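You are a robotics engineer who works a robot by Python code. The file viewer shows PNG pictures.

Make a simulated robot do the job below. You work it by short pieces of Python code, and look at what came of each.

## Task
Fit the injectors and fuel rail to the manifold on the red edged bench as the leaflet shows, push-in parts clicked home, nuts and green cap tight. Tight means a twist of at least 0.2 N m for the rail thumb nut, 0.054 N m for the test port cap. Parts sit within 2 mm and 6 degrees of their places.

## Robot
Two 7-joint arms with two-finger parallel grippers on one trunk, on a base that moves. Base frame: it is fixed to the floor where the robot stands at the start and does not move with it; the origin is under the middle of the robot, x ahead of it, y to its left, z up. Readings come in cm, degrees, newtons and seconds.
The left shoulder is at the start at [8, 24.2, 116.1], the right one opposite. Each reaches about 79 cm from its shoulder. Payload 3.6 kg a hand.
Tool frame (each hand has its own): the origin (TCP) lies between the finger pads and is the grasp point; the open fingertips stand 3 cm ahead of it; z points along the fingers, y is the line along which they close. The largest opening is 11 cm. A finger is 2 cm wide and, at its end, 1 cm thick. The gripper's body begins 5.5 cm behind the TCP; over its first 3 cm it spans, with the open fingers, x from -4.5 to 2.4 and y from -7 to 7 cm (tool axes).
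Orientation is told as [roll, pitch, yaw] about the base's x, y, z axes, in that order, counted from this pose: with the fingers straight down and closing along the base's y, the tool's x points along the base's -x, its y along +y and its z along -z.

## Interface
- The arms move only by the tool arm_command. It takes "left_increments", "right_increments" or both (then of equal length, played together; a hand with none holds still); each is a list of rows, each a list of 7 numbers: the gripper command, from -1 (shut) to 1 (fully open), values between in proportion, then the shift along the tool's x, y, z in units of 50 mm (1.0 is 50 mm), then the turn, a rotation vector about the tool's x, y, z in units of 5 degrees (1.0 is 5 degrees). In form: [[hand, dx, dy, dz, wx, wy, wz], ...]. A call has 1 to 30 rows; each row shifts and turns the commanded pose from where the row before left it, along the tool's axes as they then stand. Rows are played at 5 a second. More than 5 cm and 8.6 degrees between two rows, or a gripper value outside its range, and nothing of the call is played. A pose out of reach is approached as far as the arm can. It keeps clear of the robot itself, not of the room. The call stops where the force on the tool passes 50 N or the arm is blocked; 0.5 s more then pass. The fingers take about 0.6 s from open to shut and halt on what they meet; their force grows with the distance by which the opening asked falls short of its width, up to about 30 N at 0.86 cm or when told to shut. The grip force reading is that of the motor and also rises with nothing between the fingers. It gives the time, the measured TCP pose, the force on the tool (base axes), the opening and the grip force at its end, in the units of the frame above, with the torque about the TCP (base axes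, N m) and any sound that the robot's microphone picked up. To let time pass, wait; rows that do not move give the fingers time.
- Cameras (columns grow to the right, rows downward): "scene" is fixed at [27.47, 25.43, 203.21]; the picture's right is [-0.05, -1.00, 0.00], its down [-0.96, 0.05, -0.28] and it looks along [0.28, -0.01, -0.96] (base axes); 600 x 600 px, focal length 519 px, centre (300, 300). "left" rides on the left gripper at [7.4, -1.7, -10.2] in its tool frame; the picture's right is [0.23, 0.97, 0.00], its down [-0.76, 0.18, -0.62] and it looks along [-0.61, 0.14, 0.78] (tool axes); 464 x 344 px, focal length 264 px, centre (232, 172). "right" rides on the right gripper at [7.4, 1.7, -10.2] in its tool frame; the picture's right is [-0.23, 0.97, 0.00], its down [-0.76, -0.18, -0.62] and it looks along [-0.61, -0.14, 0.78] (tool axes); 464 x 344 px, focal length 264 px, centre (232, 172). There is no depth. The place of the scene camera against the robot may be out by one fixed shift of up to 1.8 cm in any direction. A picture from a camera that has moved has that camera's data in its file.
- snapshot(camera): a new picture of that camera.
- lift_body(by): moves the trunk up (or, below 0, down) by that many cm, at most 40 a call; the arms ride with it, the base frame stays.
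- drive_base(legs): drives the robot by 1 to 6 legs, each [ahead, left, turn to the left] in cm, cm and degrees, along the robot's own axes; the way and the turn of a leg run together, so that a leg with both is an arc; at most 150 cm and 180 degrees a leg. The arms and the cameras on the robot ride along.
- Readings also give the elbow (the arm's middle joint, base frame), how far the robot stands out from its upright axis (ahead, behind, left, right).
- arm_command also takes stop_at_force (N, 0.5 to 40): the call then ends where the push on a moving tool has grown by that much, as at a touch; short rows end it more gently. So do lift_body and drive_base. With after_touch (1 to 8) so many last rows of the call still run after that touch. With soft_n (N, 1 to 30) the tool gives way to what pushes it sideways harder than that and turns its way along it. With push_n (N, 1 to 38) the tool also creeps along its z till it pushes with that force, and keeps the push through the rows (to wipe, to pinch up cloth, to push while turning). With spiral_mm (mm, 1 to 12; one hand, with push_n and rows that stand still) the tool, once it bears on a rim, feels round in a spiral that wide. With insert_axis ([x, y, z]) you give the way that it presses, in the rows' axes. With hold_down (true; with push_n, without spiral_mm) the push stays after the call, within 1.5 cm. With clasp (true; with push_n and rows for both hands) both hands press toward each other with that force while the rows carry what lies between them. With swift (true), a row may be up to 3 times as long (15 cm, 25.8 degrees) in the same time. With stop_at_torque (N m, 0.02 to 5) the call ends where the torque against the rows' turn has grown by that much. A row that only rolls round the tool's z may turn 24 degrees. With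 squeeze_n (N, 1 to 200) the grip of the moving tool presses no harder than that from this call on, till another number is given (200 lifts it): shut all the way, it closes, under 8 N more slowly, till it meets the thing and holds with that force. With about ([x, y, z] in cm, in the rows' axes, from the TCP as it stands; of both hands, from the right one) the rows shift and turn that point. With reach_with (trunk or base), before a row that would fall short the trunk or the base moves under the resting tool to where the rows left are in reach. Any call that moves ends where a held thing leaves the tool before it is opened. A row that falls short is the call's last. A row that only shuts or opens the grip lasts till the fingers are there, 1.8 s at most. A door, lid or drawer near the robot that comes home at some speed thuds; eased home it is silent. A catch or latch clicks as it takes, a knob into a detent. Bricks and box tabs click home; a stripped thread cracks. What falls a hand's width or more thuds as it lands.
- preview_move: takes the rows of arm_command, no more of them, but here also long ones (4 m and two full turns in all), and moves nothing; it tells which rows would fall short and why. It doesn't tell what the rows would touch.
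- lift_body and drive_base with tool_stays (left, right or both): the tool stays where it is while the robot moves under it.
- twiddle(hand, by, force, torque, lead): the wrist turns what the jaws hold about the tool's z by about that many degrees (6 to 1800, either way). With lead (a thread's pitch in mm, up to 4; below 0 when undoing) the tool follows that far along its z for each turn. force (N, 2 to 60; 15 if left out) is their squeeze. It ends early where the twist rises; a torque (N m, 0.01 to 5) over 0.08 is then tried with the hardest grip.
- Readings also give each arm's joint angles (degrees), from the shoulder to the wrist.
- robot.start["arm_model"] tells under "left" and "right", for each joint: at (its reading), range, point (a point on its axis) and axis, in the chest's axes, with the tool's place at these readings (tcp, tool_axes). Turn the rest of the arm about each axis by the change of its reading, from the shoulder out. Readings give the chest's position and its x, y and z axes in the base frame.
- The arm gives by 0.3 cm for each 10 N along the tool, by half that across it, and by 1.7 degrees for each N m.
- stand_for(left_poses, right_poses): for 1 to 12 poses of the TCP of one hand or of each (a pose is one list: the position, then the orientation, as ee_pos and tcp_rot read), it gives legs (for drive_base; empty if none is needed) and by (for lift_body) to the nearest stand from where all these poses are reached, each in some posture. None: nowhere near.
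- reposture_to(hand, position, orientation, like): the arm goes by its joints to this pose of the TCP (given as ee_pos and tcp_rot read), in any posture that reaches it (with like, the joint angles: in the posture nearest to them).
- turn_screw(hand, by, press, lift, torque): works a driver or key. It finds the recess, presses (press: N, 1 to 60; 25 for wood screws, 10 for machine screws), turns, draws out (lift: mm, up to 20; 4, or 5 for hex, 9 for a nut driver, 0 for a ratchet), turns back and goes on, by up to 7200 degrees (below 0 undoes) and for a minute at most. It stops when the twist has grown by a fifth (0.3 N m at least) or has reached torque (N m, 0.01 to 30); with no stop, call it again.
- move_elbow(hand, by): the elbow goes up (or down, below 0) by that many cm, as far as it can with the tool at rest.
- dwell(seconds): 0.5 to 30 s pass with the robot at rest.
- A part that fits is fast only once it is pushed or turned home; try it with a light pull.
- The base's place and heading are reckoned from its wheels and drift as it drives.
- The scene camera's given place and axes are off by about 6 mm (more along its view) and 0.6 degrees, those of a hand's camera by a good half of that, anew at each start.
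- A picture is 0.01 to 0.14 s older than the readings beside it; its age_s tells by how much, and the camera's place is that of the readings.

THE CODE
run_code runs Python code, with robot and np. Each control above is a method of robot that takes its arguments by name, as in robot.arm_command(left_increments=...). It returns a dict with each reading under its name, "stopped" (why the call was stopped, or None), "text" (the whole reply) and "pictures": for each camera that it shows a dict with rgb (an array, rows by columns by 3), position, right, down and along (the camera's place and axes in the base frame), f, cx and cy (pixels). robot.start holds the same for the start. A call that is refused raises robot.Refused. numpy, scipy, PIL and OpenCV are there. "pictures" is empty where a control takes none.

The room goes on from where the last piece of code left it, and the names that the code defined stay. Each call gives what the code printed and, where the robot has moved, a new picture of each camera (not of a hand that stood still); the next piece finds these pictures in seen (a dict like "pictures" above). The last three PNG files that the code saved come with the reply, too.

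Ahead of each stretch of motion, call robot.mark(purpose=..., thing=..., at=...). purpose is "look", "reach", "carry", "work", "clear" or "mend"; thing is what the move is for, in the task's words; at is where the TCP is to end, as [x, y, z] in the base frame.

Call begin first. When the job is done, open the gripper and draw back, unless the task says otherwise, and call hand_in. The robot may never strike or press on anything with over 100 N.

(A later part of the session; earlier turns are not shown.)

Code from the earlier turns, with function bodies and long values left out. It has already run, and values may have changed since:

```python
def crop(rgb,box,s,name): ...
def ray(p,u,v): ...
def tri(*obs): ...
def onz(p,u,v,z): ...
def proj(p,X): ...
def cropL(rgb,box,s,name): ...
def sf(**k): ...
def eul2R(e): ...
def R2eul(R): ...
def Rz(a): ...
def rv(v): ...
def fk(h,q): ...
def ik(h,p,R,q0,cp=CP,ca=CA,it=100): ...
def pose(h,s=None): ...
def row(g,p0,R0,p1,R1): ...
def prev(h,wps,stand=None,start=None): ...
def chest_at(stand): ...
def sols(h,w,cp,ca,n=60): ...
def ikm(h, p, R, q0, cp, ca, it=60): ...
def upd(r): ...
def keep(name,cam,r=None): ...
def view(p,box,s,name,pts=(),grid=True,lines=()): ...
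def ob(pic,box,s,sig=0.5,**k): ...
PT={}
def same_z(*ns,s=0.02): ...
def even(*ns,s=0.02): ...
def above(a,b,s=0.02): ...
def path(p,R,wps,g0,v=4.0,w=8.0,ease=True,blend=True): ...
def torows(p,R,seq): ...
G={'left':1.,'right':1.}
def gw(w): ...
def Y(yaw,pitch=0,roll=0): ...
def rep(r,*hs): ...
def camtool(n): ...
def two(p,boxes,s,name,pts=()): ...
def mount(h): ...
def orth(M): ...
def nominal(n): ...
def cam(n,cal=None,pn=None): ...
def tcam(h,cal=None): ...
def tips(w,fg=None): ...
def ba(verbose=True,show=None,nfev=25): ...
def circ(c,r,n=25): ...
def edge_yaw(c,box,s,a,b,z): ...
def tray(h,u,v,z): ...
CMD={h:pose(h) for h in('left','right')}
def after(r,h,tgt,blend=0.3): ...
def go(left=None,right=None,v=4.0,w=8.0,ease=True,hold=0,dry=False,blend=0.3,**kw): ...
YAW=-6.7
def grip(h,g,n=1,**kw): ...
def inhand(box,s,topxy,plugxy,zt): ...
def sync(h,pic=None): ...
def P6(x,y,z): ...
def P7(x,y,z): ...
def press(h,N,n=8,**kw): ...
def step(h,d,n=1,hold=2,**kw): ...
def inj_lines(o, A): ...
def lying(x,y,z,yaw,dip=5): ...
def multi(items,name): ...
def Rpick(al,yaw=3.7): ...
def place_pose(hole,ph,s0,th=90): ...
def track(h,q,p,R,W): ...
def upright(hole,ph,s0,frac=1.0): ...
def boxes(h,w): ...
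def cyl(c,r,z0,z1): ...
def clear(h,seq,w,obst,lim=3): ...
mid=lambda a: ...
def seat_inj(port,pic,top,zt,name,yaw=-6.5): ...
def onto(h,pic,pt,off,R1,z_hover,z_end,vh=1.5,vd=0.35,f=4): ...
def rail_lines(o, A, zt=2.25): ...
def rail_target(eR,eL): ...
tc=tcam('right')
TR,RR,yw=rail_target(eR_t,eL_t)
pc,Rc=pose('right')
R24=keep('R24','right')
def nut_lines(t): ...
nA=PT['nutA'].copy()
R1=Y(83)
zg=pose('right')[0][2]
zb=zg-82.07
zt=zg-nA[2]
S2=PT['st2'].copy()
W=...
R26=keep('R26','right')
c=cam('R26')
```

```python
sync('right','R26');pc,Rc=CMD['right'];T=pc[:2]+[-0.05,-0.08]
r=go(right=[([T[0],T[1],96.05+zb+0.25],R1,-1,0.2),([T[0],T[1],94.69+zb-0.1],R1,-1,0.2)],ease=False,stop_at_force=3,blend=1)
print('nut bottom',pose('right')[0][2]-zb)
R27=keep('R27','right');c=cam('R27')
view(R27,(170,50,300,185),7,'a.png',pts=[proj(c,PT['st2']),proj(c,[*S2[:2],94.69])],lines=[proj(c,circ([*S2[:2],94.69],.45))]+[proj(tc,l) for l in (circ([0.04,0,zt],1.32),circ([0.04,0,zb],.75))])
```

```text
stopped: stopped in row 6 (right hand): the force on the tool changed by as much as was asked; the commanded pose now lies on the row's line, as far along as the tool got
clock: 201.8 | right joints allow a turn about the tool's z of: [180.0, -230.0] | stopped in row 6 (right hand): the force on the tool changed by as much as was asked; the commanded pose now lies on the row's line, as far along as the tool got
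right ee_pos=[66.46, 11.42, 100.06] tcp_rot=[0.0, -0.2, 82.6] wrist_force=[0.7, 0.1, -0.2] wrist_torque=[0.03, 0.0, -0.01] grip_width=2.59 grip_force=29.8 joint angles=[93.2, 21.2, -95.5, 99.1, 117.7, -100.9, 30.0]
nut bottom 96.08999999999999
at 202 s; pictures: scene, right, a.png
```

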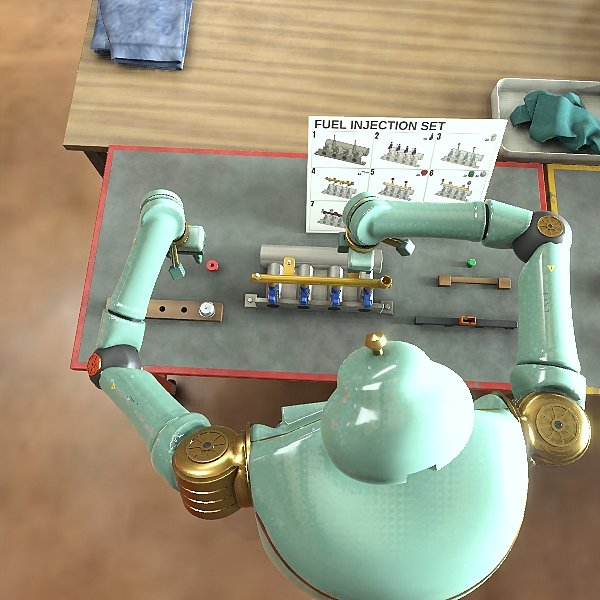

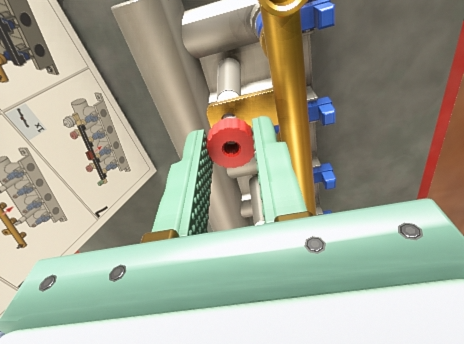

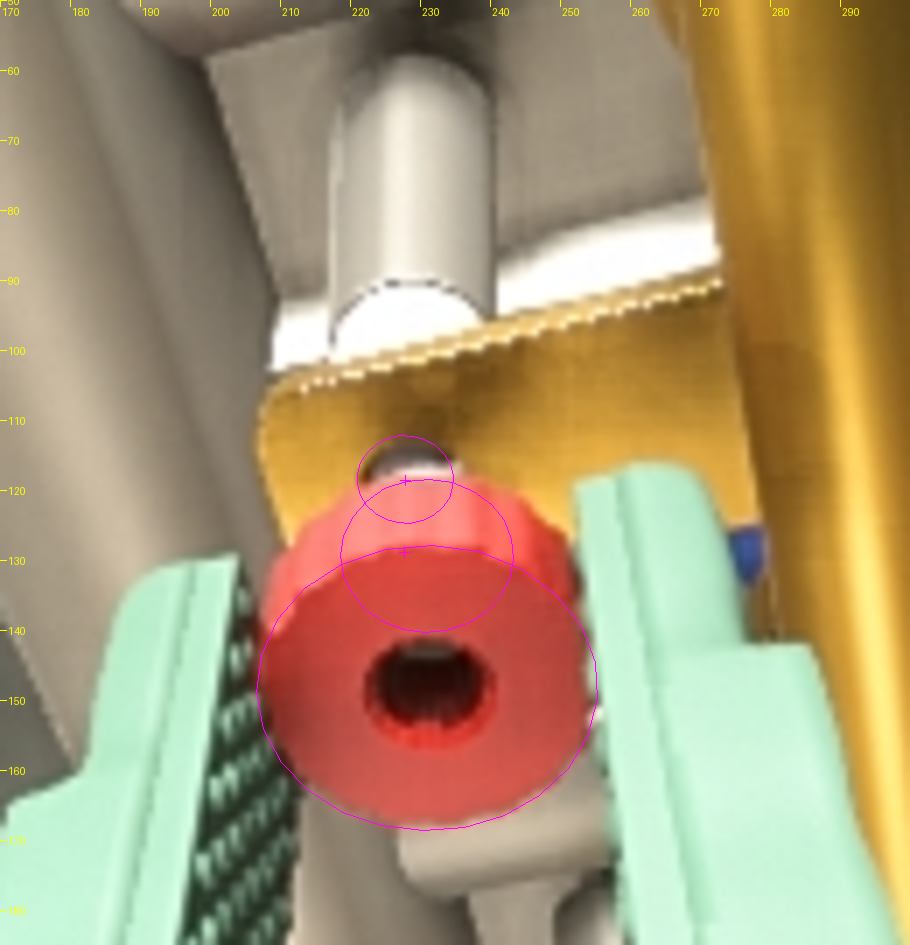

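```python
sync('right');pc,Rc=CMD['right'];T=pc[:2]+[0.14,-0.02]
r=go(right=[([T[0],T[1],pc[2]+0.03],R1,-1,0.08),([T[0],T[1],94.69+zb-0.1],R1,-1,0.18)],ease=False,stop_at_force=3.5,blend=1)
print('nut bottom',pose('right')[0][2]-zb)
R28=keep('R28','right');c=cam('R28')
view(R28,(170,50,300,185),7,'a.png',pts=[proj(c,PT['st2']),proj(c,[*S2[:2],94.69])],lines=[proj(c,circ([*S2[:2],94.69],.45))]+[proj(tc,l) for l in (circ([0.04,0,zt],1.32),circ([0.04,0,zb],.75))])
```

```text
stopped: stopped in row 4 (right hand): the force on the tool changed by as much as was asked; the commanded pose now lies on the row's line, as far along as the tool got
clock: 203.2 | right joints allow a turn about the tool's z of: [180.0, -230.0] | stopped in row 4 (right hand): the force on the tool changed by as much as was asked; the commanded pose now lies on the row's line, as far along as the tool got
right ee_pos=[66.56, 11.17, 100.24] tcp_rot=[0.1, 0.2, 83.2] wrist_force=[-0.3, 1.3, 0.2] wrist_torque=[0.02, -0.03, 0.03] grip_width=2.59 grip_force=30.0 joint angles=[93.3, 21.1, -95.7, 98.9, 117.9, -101.3, 29.6]
nut bottom 96.26999999999998
at 203 s; pictures: scene, a.png
```

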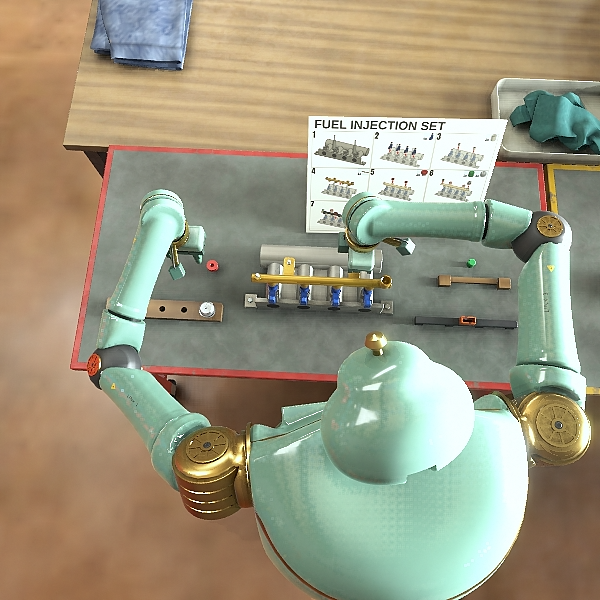

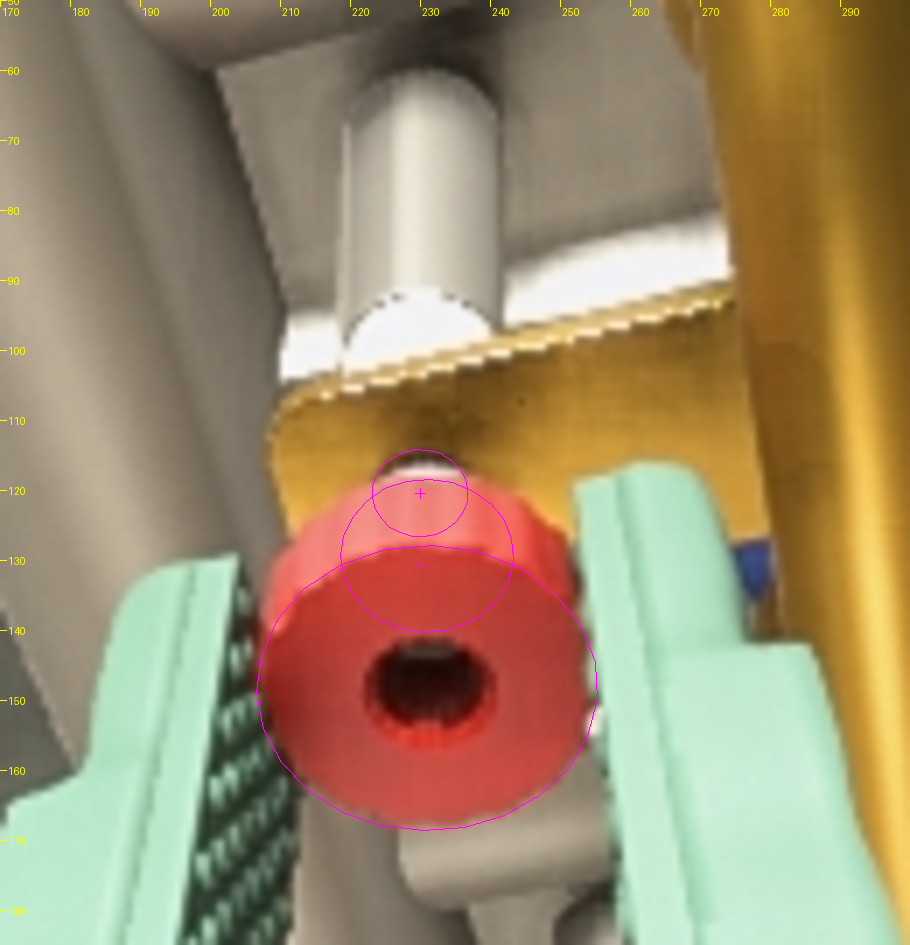

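```python
r=press('right',6,3,spiral_mm=2.5)
print('nut bottom',pose('right')[0][2]-zb)
R29=keep('R29','right');c=cam('R29')
view(R29,(170,50,300,185),7,'a.png',pts=[proj(c,PT['st2']),proj(c,[*S2[:2],94.69])],lines=[proj(c,circ([*S2[:2],94.69],.45))]+[proj(tc,l) for l in (circ([0.04,0,zt],1.32),circ([0.04,0,zb],.75))])
```

```text
stopped: stopped in row 3 (right hand): it sank and bears again, or is held from two sides; the commanded pose is now the measured one
clock: 206.3 | right joints allow a turn about the tool's z of: [180.0, -230.0] | the right tool went since the first touch: [0.11, 0.05, -0.65] | stopped in row 3 (right hand): it sank and bears again, or is held from two sides; the commanded pose is now the measured one
right ee_pos=[66.58, 11.33, 99.4] tcp_rot=[0.2, 0.0, 83.0] wrist_force=[-1.5, -0.9, 0.5] wrist_torque=[-0.01, -0.17, -0.04] grip_width=2.59 grip_force=30.0 joint angles=[92.3, 20.9, -95.7, 98.2, 117.0, -100.6, 28.9]
nut bottom 95.42999999999999
at 206 s; pictures: scene, right, a.png
```

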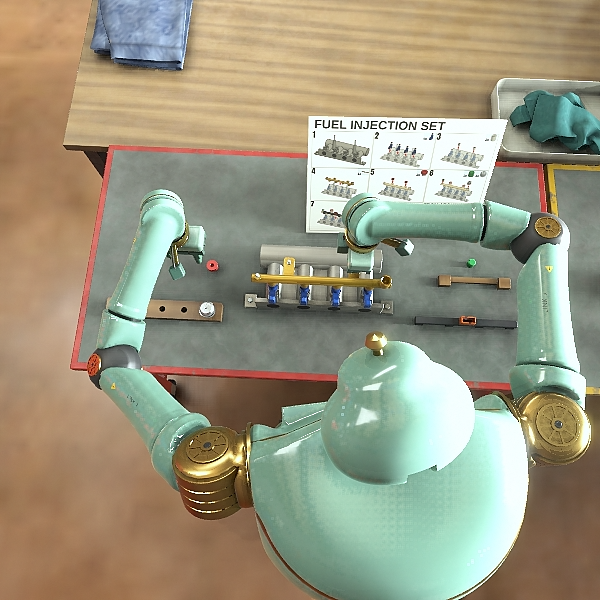

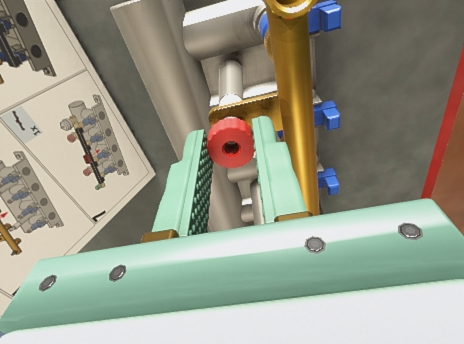

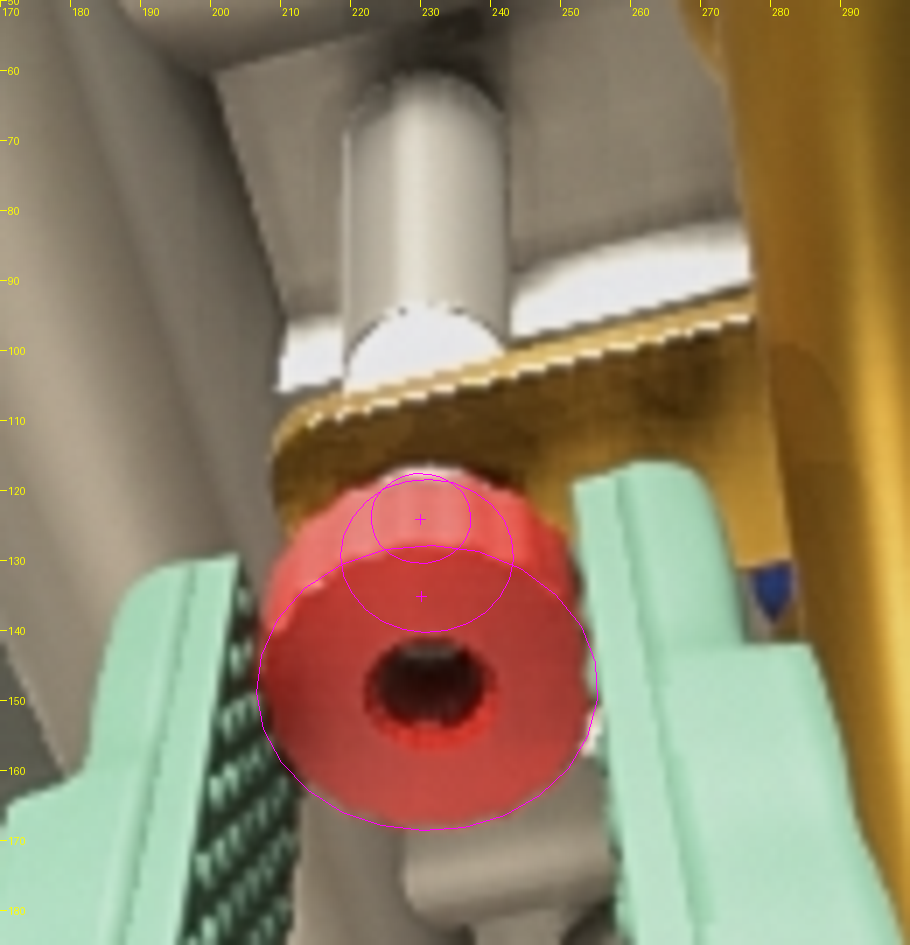

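```python
robot.mark(purpose='work',thing='screw the right red nut tight',at=[66.6,11.3,98.75])
def turn(h,deg,per=12,hold=0,**kw):
    n=int(np.ceil(abs(deg)/per));g=float(G[h]);rows=[[g,0,0,0,0,0,deg/n/5]]*n+[[g,0,0,0,0,0,0]]*hold
    r=upd(robot.arm_command(**{h+'_increments':rows},**kw));CMD[h]=pose(h);rep(r,h);return r
r=turn('right',165,12,hold=2,push_n=4,stop_at_torque=0.18)
R30=keep('R30','right');print(nominal('R30')[2],nominal('R29')[2])
view(R30,(150,50,320,200),6,'a.png')
```

```text
stopped: None
clock: 209.7 | right joints allow a turn about the tool's z of: [10.0, -360.0]
right ee_pos=[66.67, 11.4, 99.31] tcp_rot=[-0.5, -0.1, -81.9] wrist_force=[-0.9, -1.0, 3.7] wrist_torque=[-0.01, 0.07, 0.02] grip_width=2.58 grip_force=30.1 joint angles=[119.6, 9.1, -131.2, 97.9, 130.6, -62.0, 173.7]
[66.71 11.31 99.27] [66.59 11.36 99.36]
at 210 s; pictures: scene, right, a.png
```

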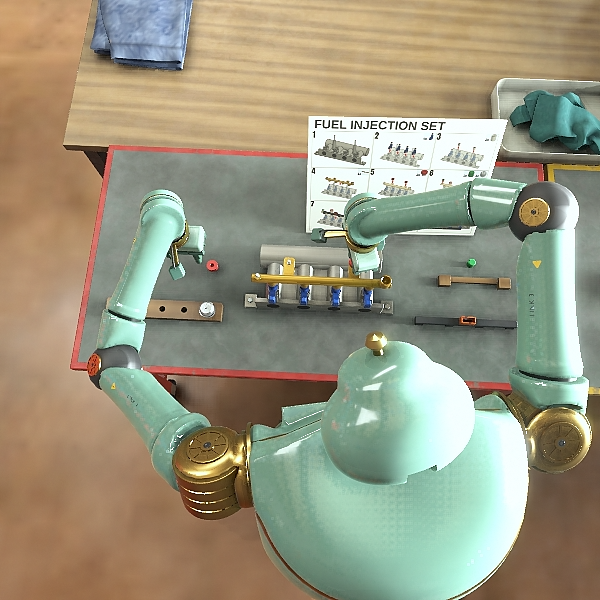

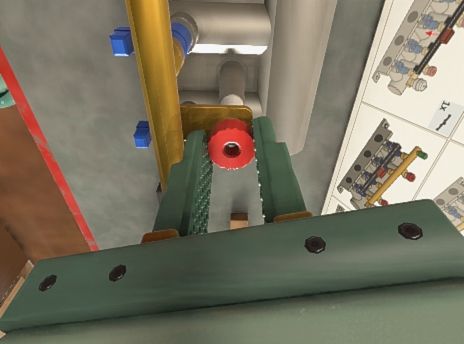

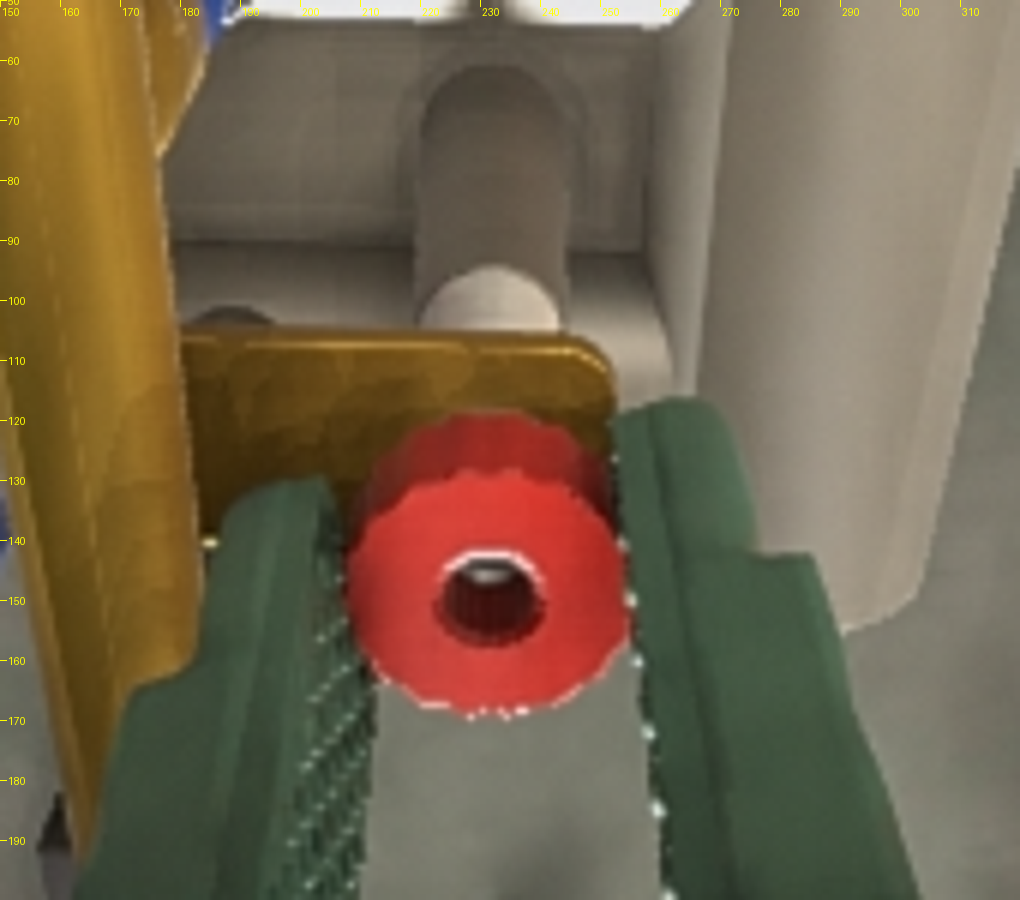

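```python
r=upd(robot.twiddle(hand='right',by=1800,force=15,torque=0.27,lead=1.5));rep(r,'right');CMD['right']=pose('right')
print({k:v for k,v in r.items() if not k.startswith(('left','right','text','chest','pict'))})
R31=keep('R31','right');print(nominal('R31')[2])
view(R31,(150,50,320,200),6,'a.png')
```

```text
stopped: None
clock: 272.7 | fingers rolled: 1070.0 | strokes: 7
right ee_pos=[66.63, 11.34, 98.83] tcp_rot=[-0.2, 0.7, -73.0] wrist_force=[-0.1, 0.8, 0.0] wrist_torque=[0.0, 0.02, 0.02] grip_width=4.1 grip_force=0.0 joint angles=[114.4, 12.9, -125.0, 98.1, 125.4, -68.2, 169.5]
{'stopped': None, 'clock': 272.7, 'trunk travel left (down, up)': [-35.6, 40.7], 'robot x, y, heading': [21.64, 14.26, 3.1], 'stands out': [56.3, 30.1, 50.8, 35.6], 'fingers rolled': 1070.0, 'strokes': 7}
[66.63 11.33 98.89]
at 273 s; pictures: scene, right, a.png
```

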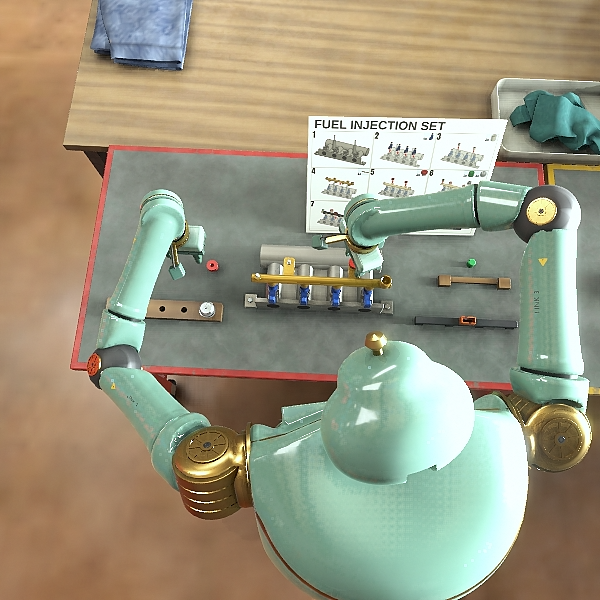

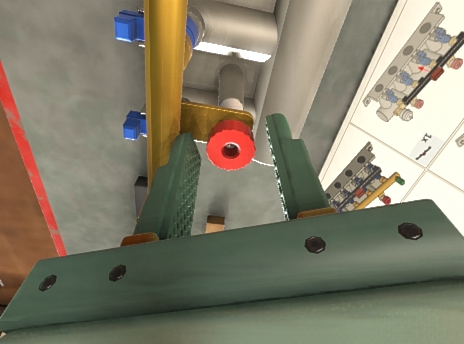

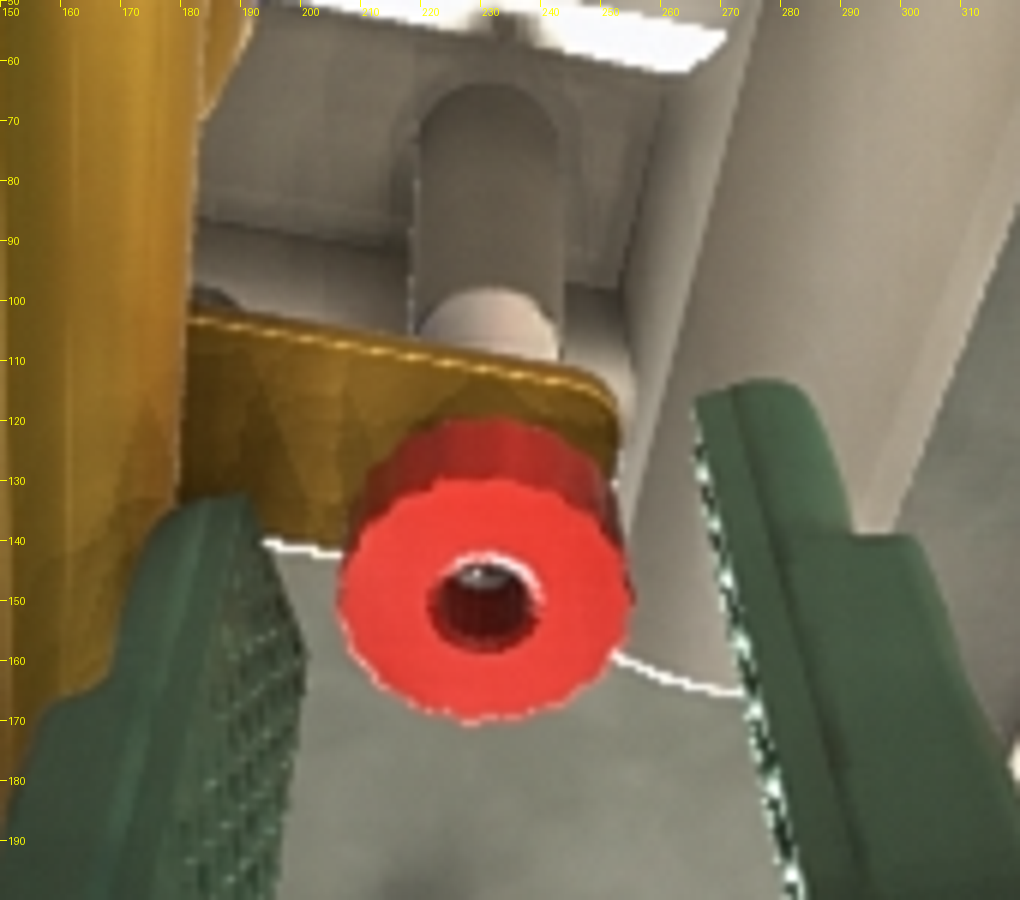

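```python
r=upd(robot.twiddle(hand='right',by=1100,force=15,torque=0.27,lead=1.25));rep(r,'right');CMD['right']=pose('right')
R32=keep('R32','right');print(nominal('R32')[2])
view(R32,(150,50,320,200),6,'a.png')
```

```text
stopped: the twist at the wrist rose to the torque asked for
clock: 305.6 | fingers rolled: 334.0 | strokes: 4 | stopped: the twist at the wrist rose to the torque asked for
right ee_pos=[66.6, 11.13, 98.59] tcp_rot=[0.0, 0.6, -53.1] wrist_force=[0.2, -0.2, -0.3] wrist_torque=[-0.03, -0.01, 0.01] grip_width=4.06 grip_force=0.0 joint angles=[111.2, 15.0, -121.0, 98.2, 123.0, -72.5, 152.4]
[66.56 11.17 98.71]
at 306 s; pictures: scene, right, a.png
```

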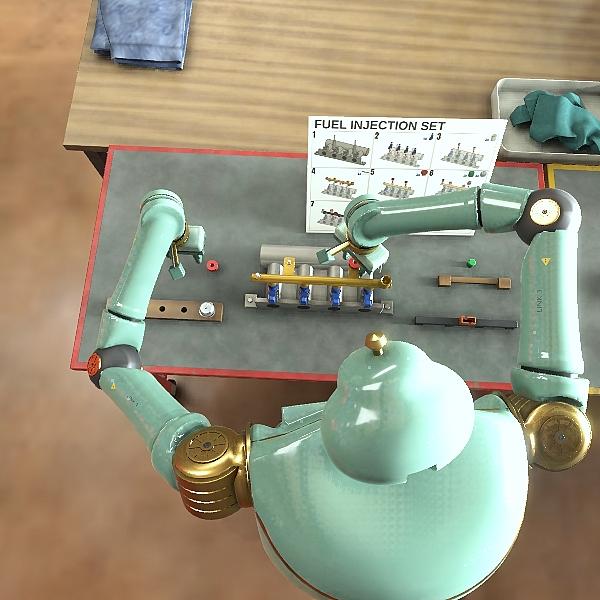

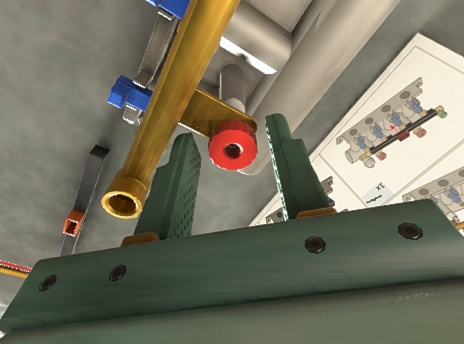

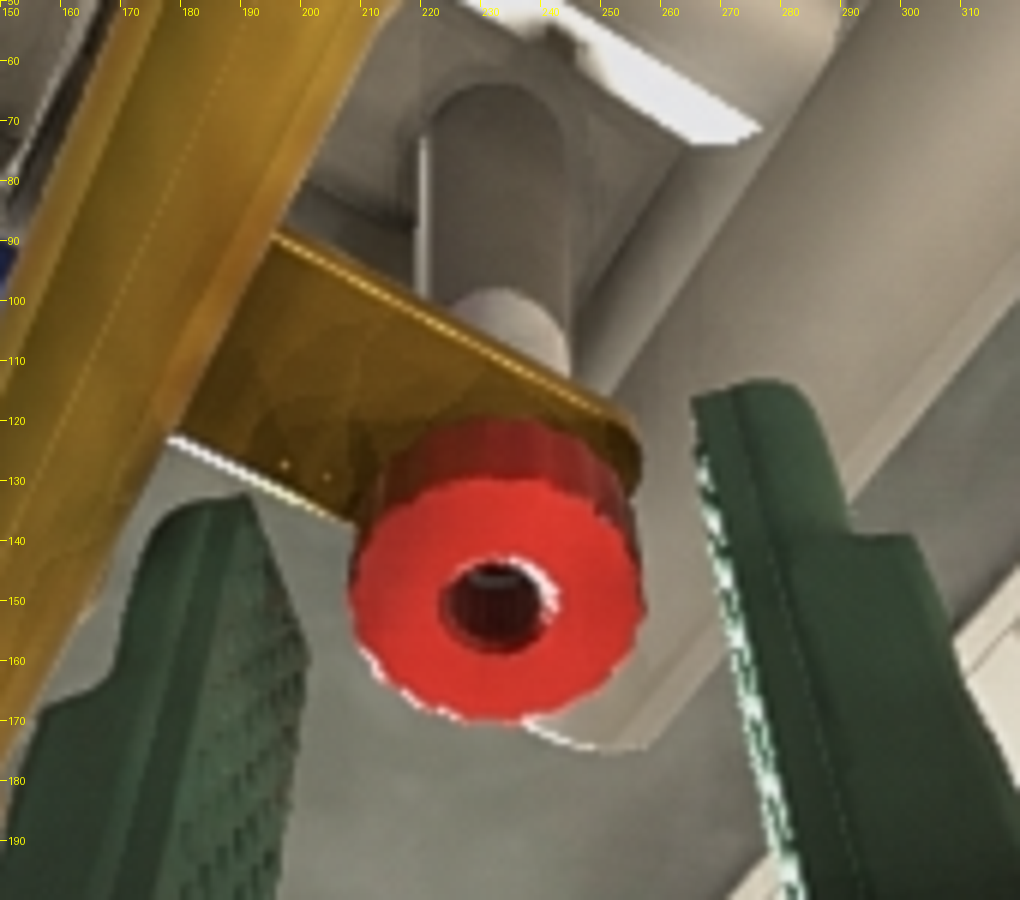

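```python
robot.mark(purpose='clear',thing='right red nut',at=[66.6,11.2,102])
sync('right','R32');pc,Rc=CMD['right']
r=go(right=[([66.7,11.2,101.8],Y(-53),gw(4.0))],v=1.6,blend=1)
R33=keep('R33','right')
cp_=PT['cap'].copy();nB=PT['nutB2'].copy();sync('left')
robot.mark(purpose='reach',thing='far red nut (right hand waits over the green cap)',at=[*nB[:2].round(2).tolist(),86.05])
WR=[([66.5,3,102.5],Y(-25),gw(3.6)),([68,-13,96],Y(25),gw(3.2)),(np.r_[cp_[:2],88.5],Y(45),gw(3.2),2)]
WL=[([nB[0],nB[1]+0.5,91],Y(YAW),gw(4.4),1.5),(np.r_[nB[:2],88.8],Y(YAW),gw(4.4),1.0)]
go(right=WR,left=WL,dry=True)
r=go(right=WR,left=WL,blend=1)
R34=keep('R34','right');L31=keep('L31','left')
multi([('R34',(190,70,280,165),7,[cp_],[circ(cp_,.7),circ([*cp_[:2],82.07],.7)]),('L31',(185,70,285,165),7,[nB],nut_lines(nB))],'a.png')
view(R33,(60,20,300,230),4.6,'b.png')
view(R32,(80,150,180,240),8,'c.png')
```

```text
stopped: None
clock: 306.6 | right joints allow a turn about the tool's z of: [40.0, -360.0]
right ee_pos=[66.72, 11.23, 101.74] tcp_rot=[0.1, -0.1, -53.1] wrist_force=[-0.5, 0.0, -0.7] wrist_torque=[0.0, -0.04, -0.02] grip_width=3.99 grip_force=0.0 joint angles=[115.1, 15.5, -119.8, 99.2, 127.1, -75.4, 152.7]
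16 every row is in reach
stopped: None
clock: 310.3 | left joints allow a turn about the tool's z of: [230.0, -110.0] | right joints allow a turn about the tool's z of: [160.0, -190.0]
left ee_pos=[73.11, 44.26, 88.81] tcp_rot=[0.0, 0.2, -6.8] wrist_force=[0.1, -0.2, 0.1] wrist_torque=[0.01, -0.02, 0.02] grip_width=4.36 grip_force=0.1 joint angles=[48.5, 29.7, -38.8, 78.7, 89.3, -124.2, 59.7]
right ee_pos=[69.84, -19.02, 88.46] tcp_rot=[0.3, 0.0, 44.8] wrist_force=[0.9, 0.2, -0.8] wrist_torque=[0.05, 0.0, 0.0] grip_width=3.29 grip_force=0.1 joint angles=[88.3, 58.4, -110.3, 94.0, 104.8, -75.0, 17.1]
at 310 s; pictures: scene, right, left, a.png, b.png, c.png
```

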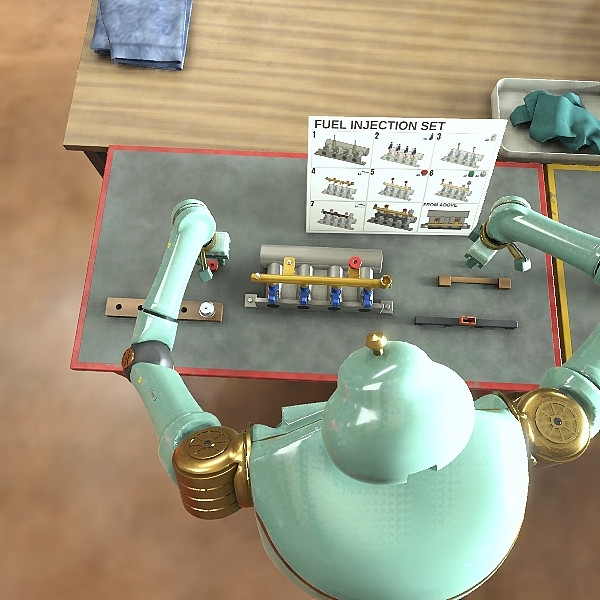

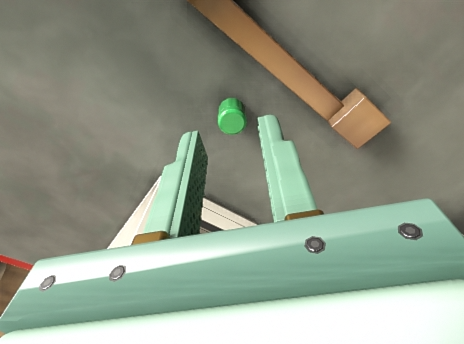

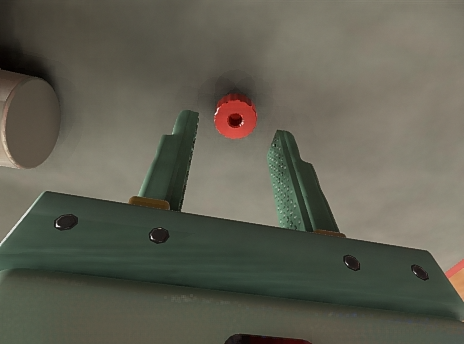

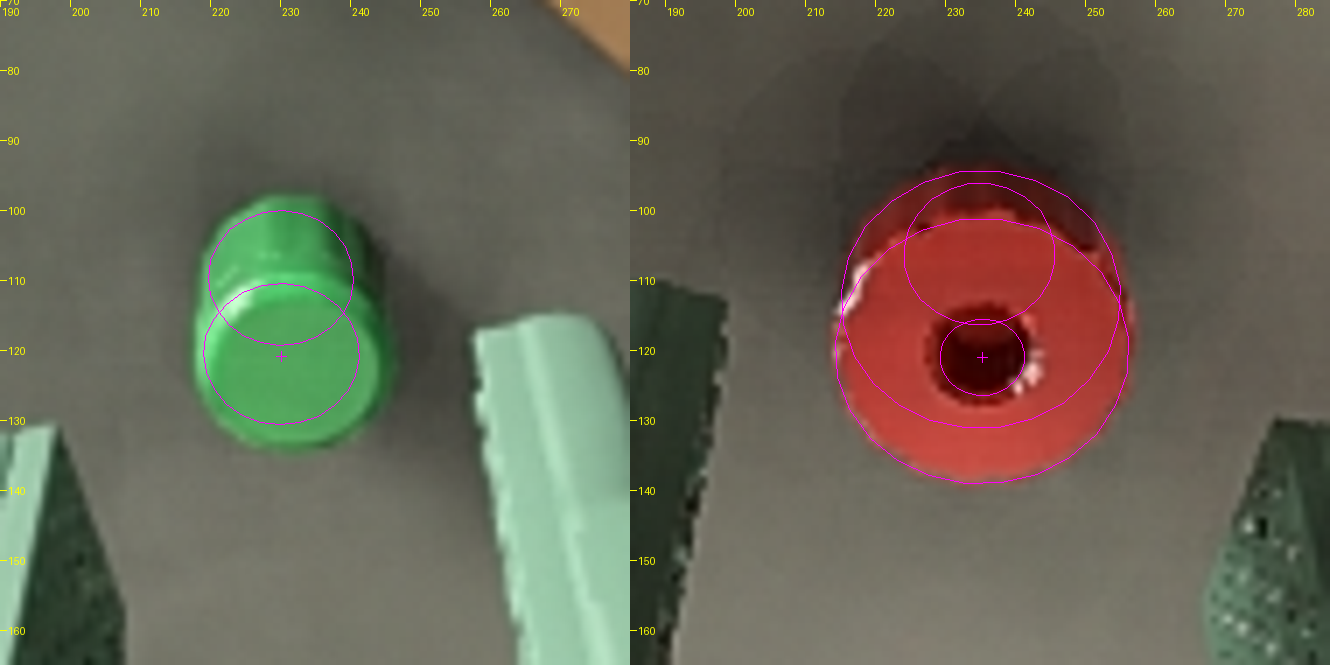

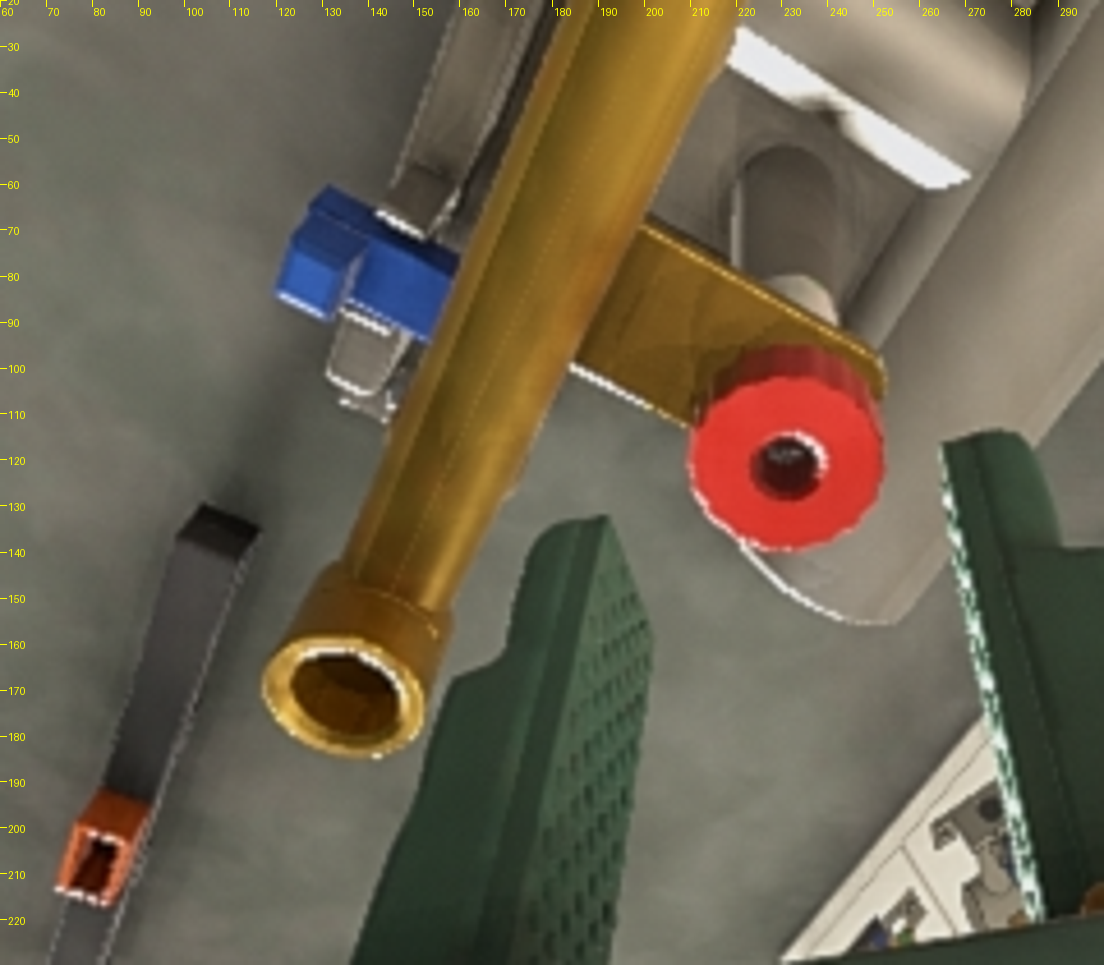

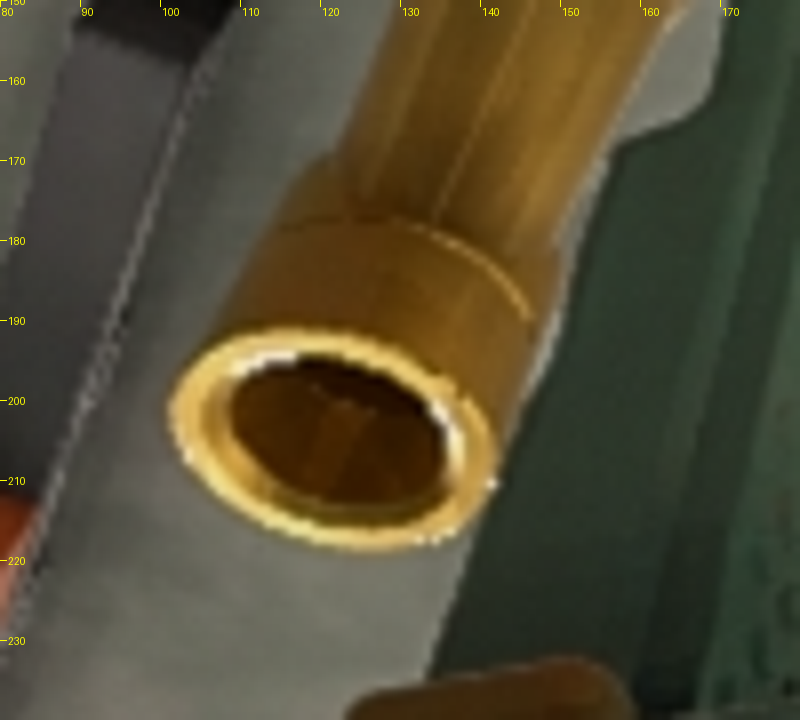

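```python
ob('L31',(185,70),7,nutB2=(354,349));ob('R34',(190,70),7,cap=(292,378))
ob('R33',(60,20),4.6,sockF=(344,699),nutAF=(787,465));ob('R32',(80,150),8,sockF=(333,442))
ba(show=['nutB2','cap','sockF','st1'])
nB=PT['nutB2'].copy();sync('left','L31');R1=Y(YAW)
r=go(left=[(np.r_[nB[:2],87.5],R1,gw(4.2)),(np.r_[nB[:2],86.05],R1,gw(3.9))],v=1.0,blend=0.5)
r=grip('left',-1);zg=pose('left')[0][2];zb=zg-82.02;zt=zg-nB[2]
S1=PT['st1'].copy();R1=Y(20)
robot.mark(purpose='carry',thing='red nut to the left stud',at=[*S1[:2].round(2).tolist(),round(96+zb,2)])
W=[(np.r_[nB[:2],89],Y(YAW),-1,1.5),([72,41,98],Y(3),-1,2.5),([70.5,35,102.3],Y(12),-1,2.5),([S1[0]+.2,S1[1]+1,102],R1,-1,2.5),([S1[0],S1[1],96.05+zb+0.7],R1,-1,1)]
go(left=W,v=3,dry=True)
r=go(left=W,v=3,blend=1)
L32=keep('L32','left');c=cam('L32');tl=tcam('left');print(nominal('L32')[2],zb,zt)
view(L32,(170,50,300,185),7,'a.png',pts=[proj(c,PT['st1']),proj(c,[*S1[:2],94.69])],lines=[proj(c,circ([*S1[:2],94.69],.45))]+[proj(tl,l) for l in (circ([0,0,zt],1.32),circ([0,0,zb],.85))])
```

```text
left [-0.21 -0.2  -0.33  0.03  0.18 -0.07] [0.02 0.07 0.07 0.08 0.06 0.05]
right [ 0.03 -0.36 -0.19  0.1   0.    0.34] [0.02 0.07 0.07 0.08 0.07 0.06]
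fing [-0.018, -0.01, 0.016] [0.01 0.1  0.  ] chi2 229.6 386
cap [ 69.68 -19.03  83.71] [0.04 0.04 0.11]
nutB2 [73.02 44.28 84.19] [0.04 0.02 0.08]
sockF [61.91  5.46 97.74] [0.07 0.46 0.45]
st1 [68.32 25.6  96.06] [0.04 0.02 0.1 ]
stopped: None
clock: 312.3 | left joints allow a turn about the tool's z of: [220.0, -120.0]
left ee_pos=[72.69, 44.23, 85.98] tcp_rot=[0.0, -0.1, -6.7] wrist_force=[0.4, -0.9, 0.2] wrist_torque=[0.0, 0.0, -0.03] grip_width=3.88 grip_force=0.1 joint angles=[45.6, 28.2, -37.4, 76.6, 83.6, -119.5, 55.1]
stopped: None
clock: 313.0 | left joints allow a turn about the tool's z of: [220.0, -120.0]
left ee_pos=[72.67, 44.24, 85.96] tcp_rot=[0.0, 0.0, -6.7] wrist_force=[0.0, -0.7, -0.3] wrist_torque=[0.03, 0.02, 0.0] grip_width=2.61 grip_force=30.2 joint angles=[45.5, 28.3, -37.4, 76.6, 83.7, -119.6, 55.1]
15 every row is in reach
stopped: None
clock: 316.3 | left joints allow a turn about the tool's z of: [320.0, -80.0]
left ee_pos=[68.3, 25.58, 100.64] tcp_rot=[-0.1, -0.2, 20.1] wrist_force=[0.2, -1.0, -0.6] wrist_torque=[0.01, 0.02, -0.02] grip_width=2.61 grip_force=30.1 joint angles=[71.0, 21.8, -65.0, 96.7, 118.5, -135.5, 134.0]
[ 68.3   25.51 100.61] 3.9399999999999977 1.7684736539008696
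at 316 s; pictures: scene, left, a.png
```

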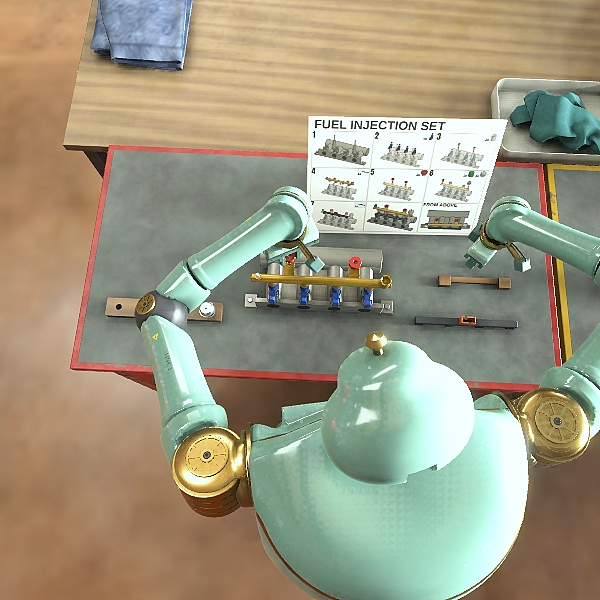

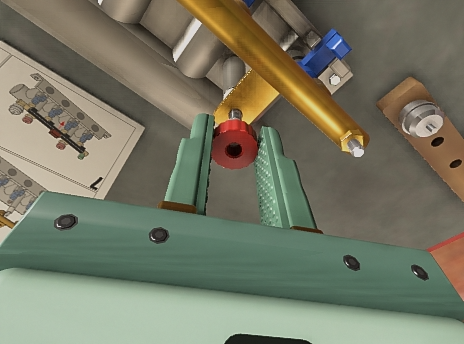

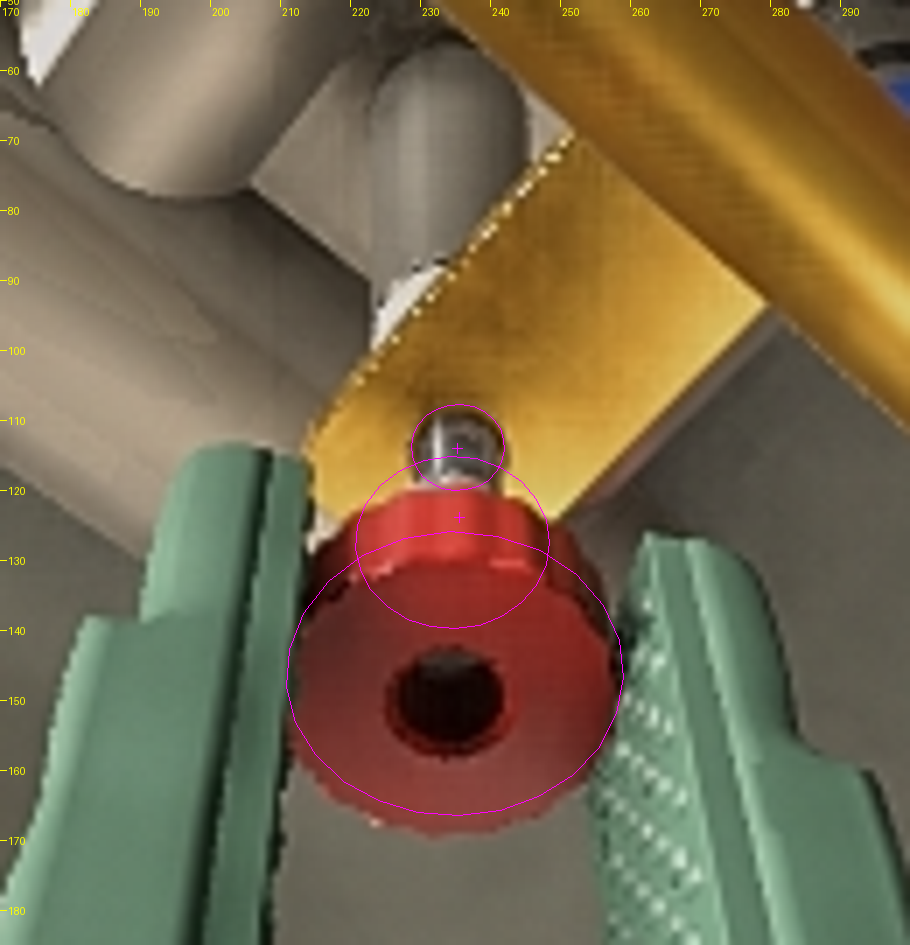

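```python
off=tray('left',233.7,150.0,zt);print(off)
sobs=onz(cam('L32'),170+453/7,50+449/7,94.69);print('ear hole',sobs)
p=sync('left','L32');T=(PT['st1']+sobs)/2-R1@np.array([off[0],0,0]);print(p,T)
r=go(left=[([T[0],T[1],96.05+zb+0.3],R1,-1,0.2),([T[0],T[1],95.2+zb],R1,-1,0.2)],ease=False,stop_at_force=3.5,blend=1)
print('nut bottom',pose('left')[0][2]-zb)
if pose('left')[0][2]-zb>95.65:
    r=press('left',6,3,spiral_mm=2.5);print('nut bottom',pose('left')[0][2]-zb)
L33=keep('L33','left');c=cam('L33')
view(L33,(170,50,300,185),7,'a.png',pts=[proj(c,PT['st1']),proj(c,[*S1[:2],94.69])],lines=[proj(c,circ([*S1[:2],96.06+1.45],1.32))])
view(L32,(300,90,400,180),8,'b.png')
```

```text
[-0.18 -0.03  1.77]
ear hole [68.35 25.56 94.69]
[ 68.3   25.51 100.61] [68.16 25.52 95.38]
stopped: stopped in row 8 (left hand): the force on the tool changed by as much as was asked; the commanded pose now lies on the row's line, as far along as the tool got
clock: 318.7 | left joints allow a turn about the tool's z of: [320.0, -50.0] | stopped in row 8 (left hand): the force on the tool changed by as much as was asked; the commanded pose now lies on the row's line, as far along as the tool got
left ee_pos=[68.15, 25.46, 99.2] tcp_rot=[-0.3, -0.2, 19.9] wrist_force=[3.7, -3.5, -3.2] wrist_torque=[-0.1, -0.07, 0.02] grip_width=2.61 grip_force=29.8 joint angles=[68.2, 21.7, -63.8, 96.8, 115.5, -135.1, 132.5]
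nut bottom 95.26
at 319 s; pictures: scene, left, a.png, b.png
```

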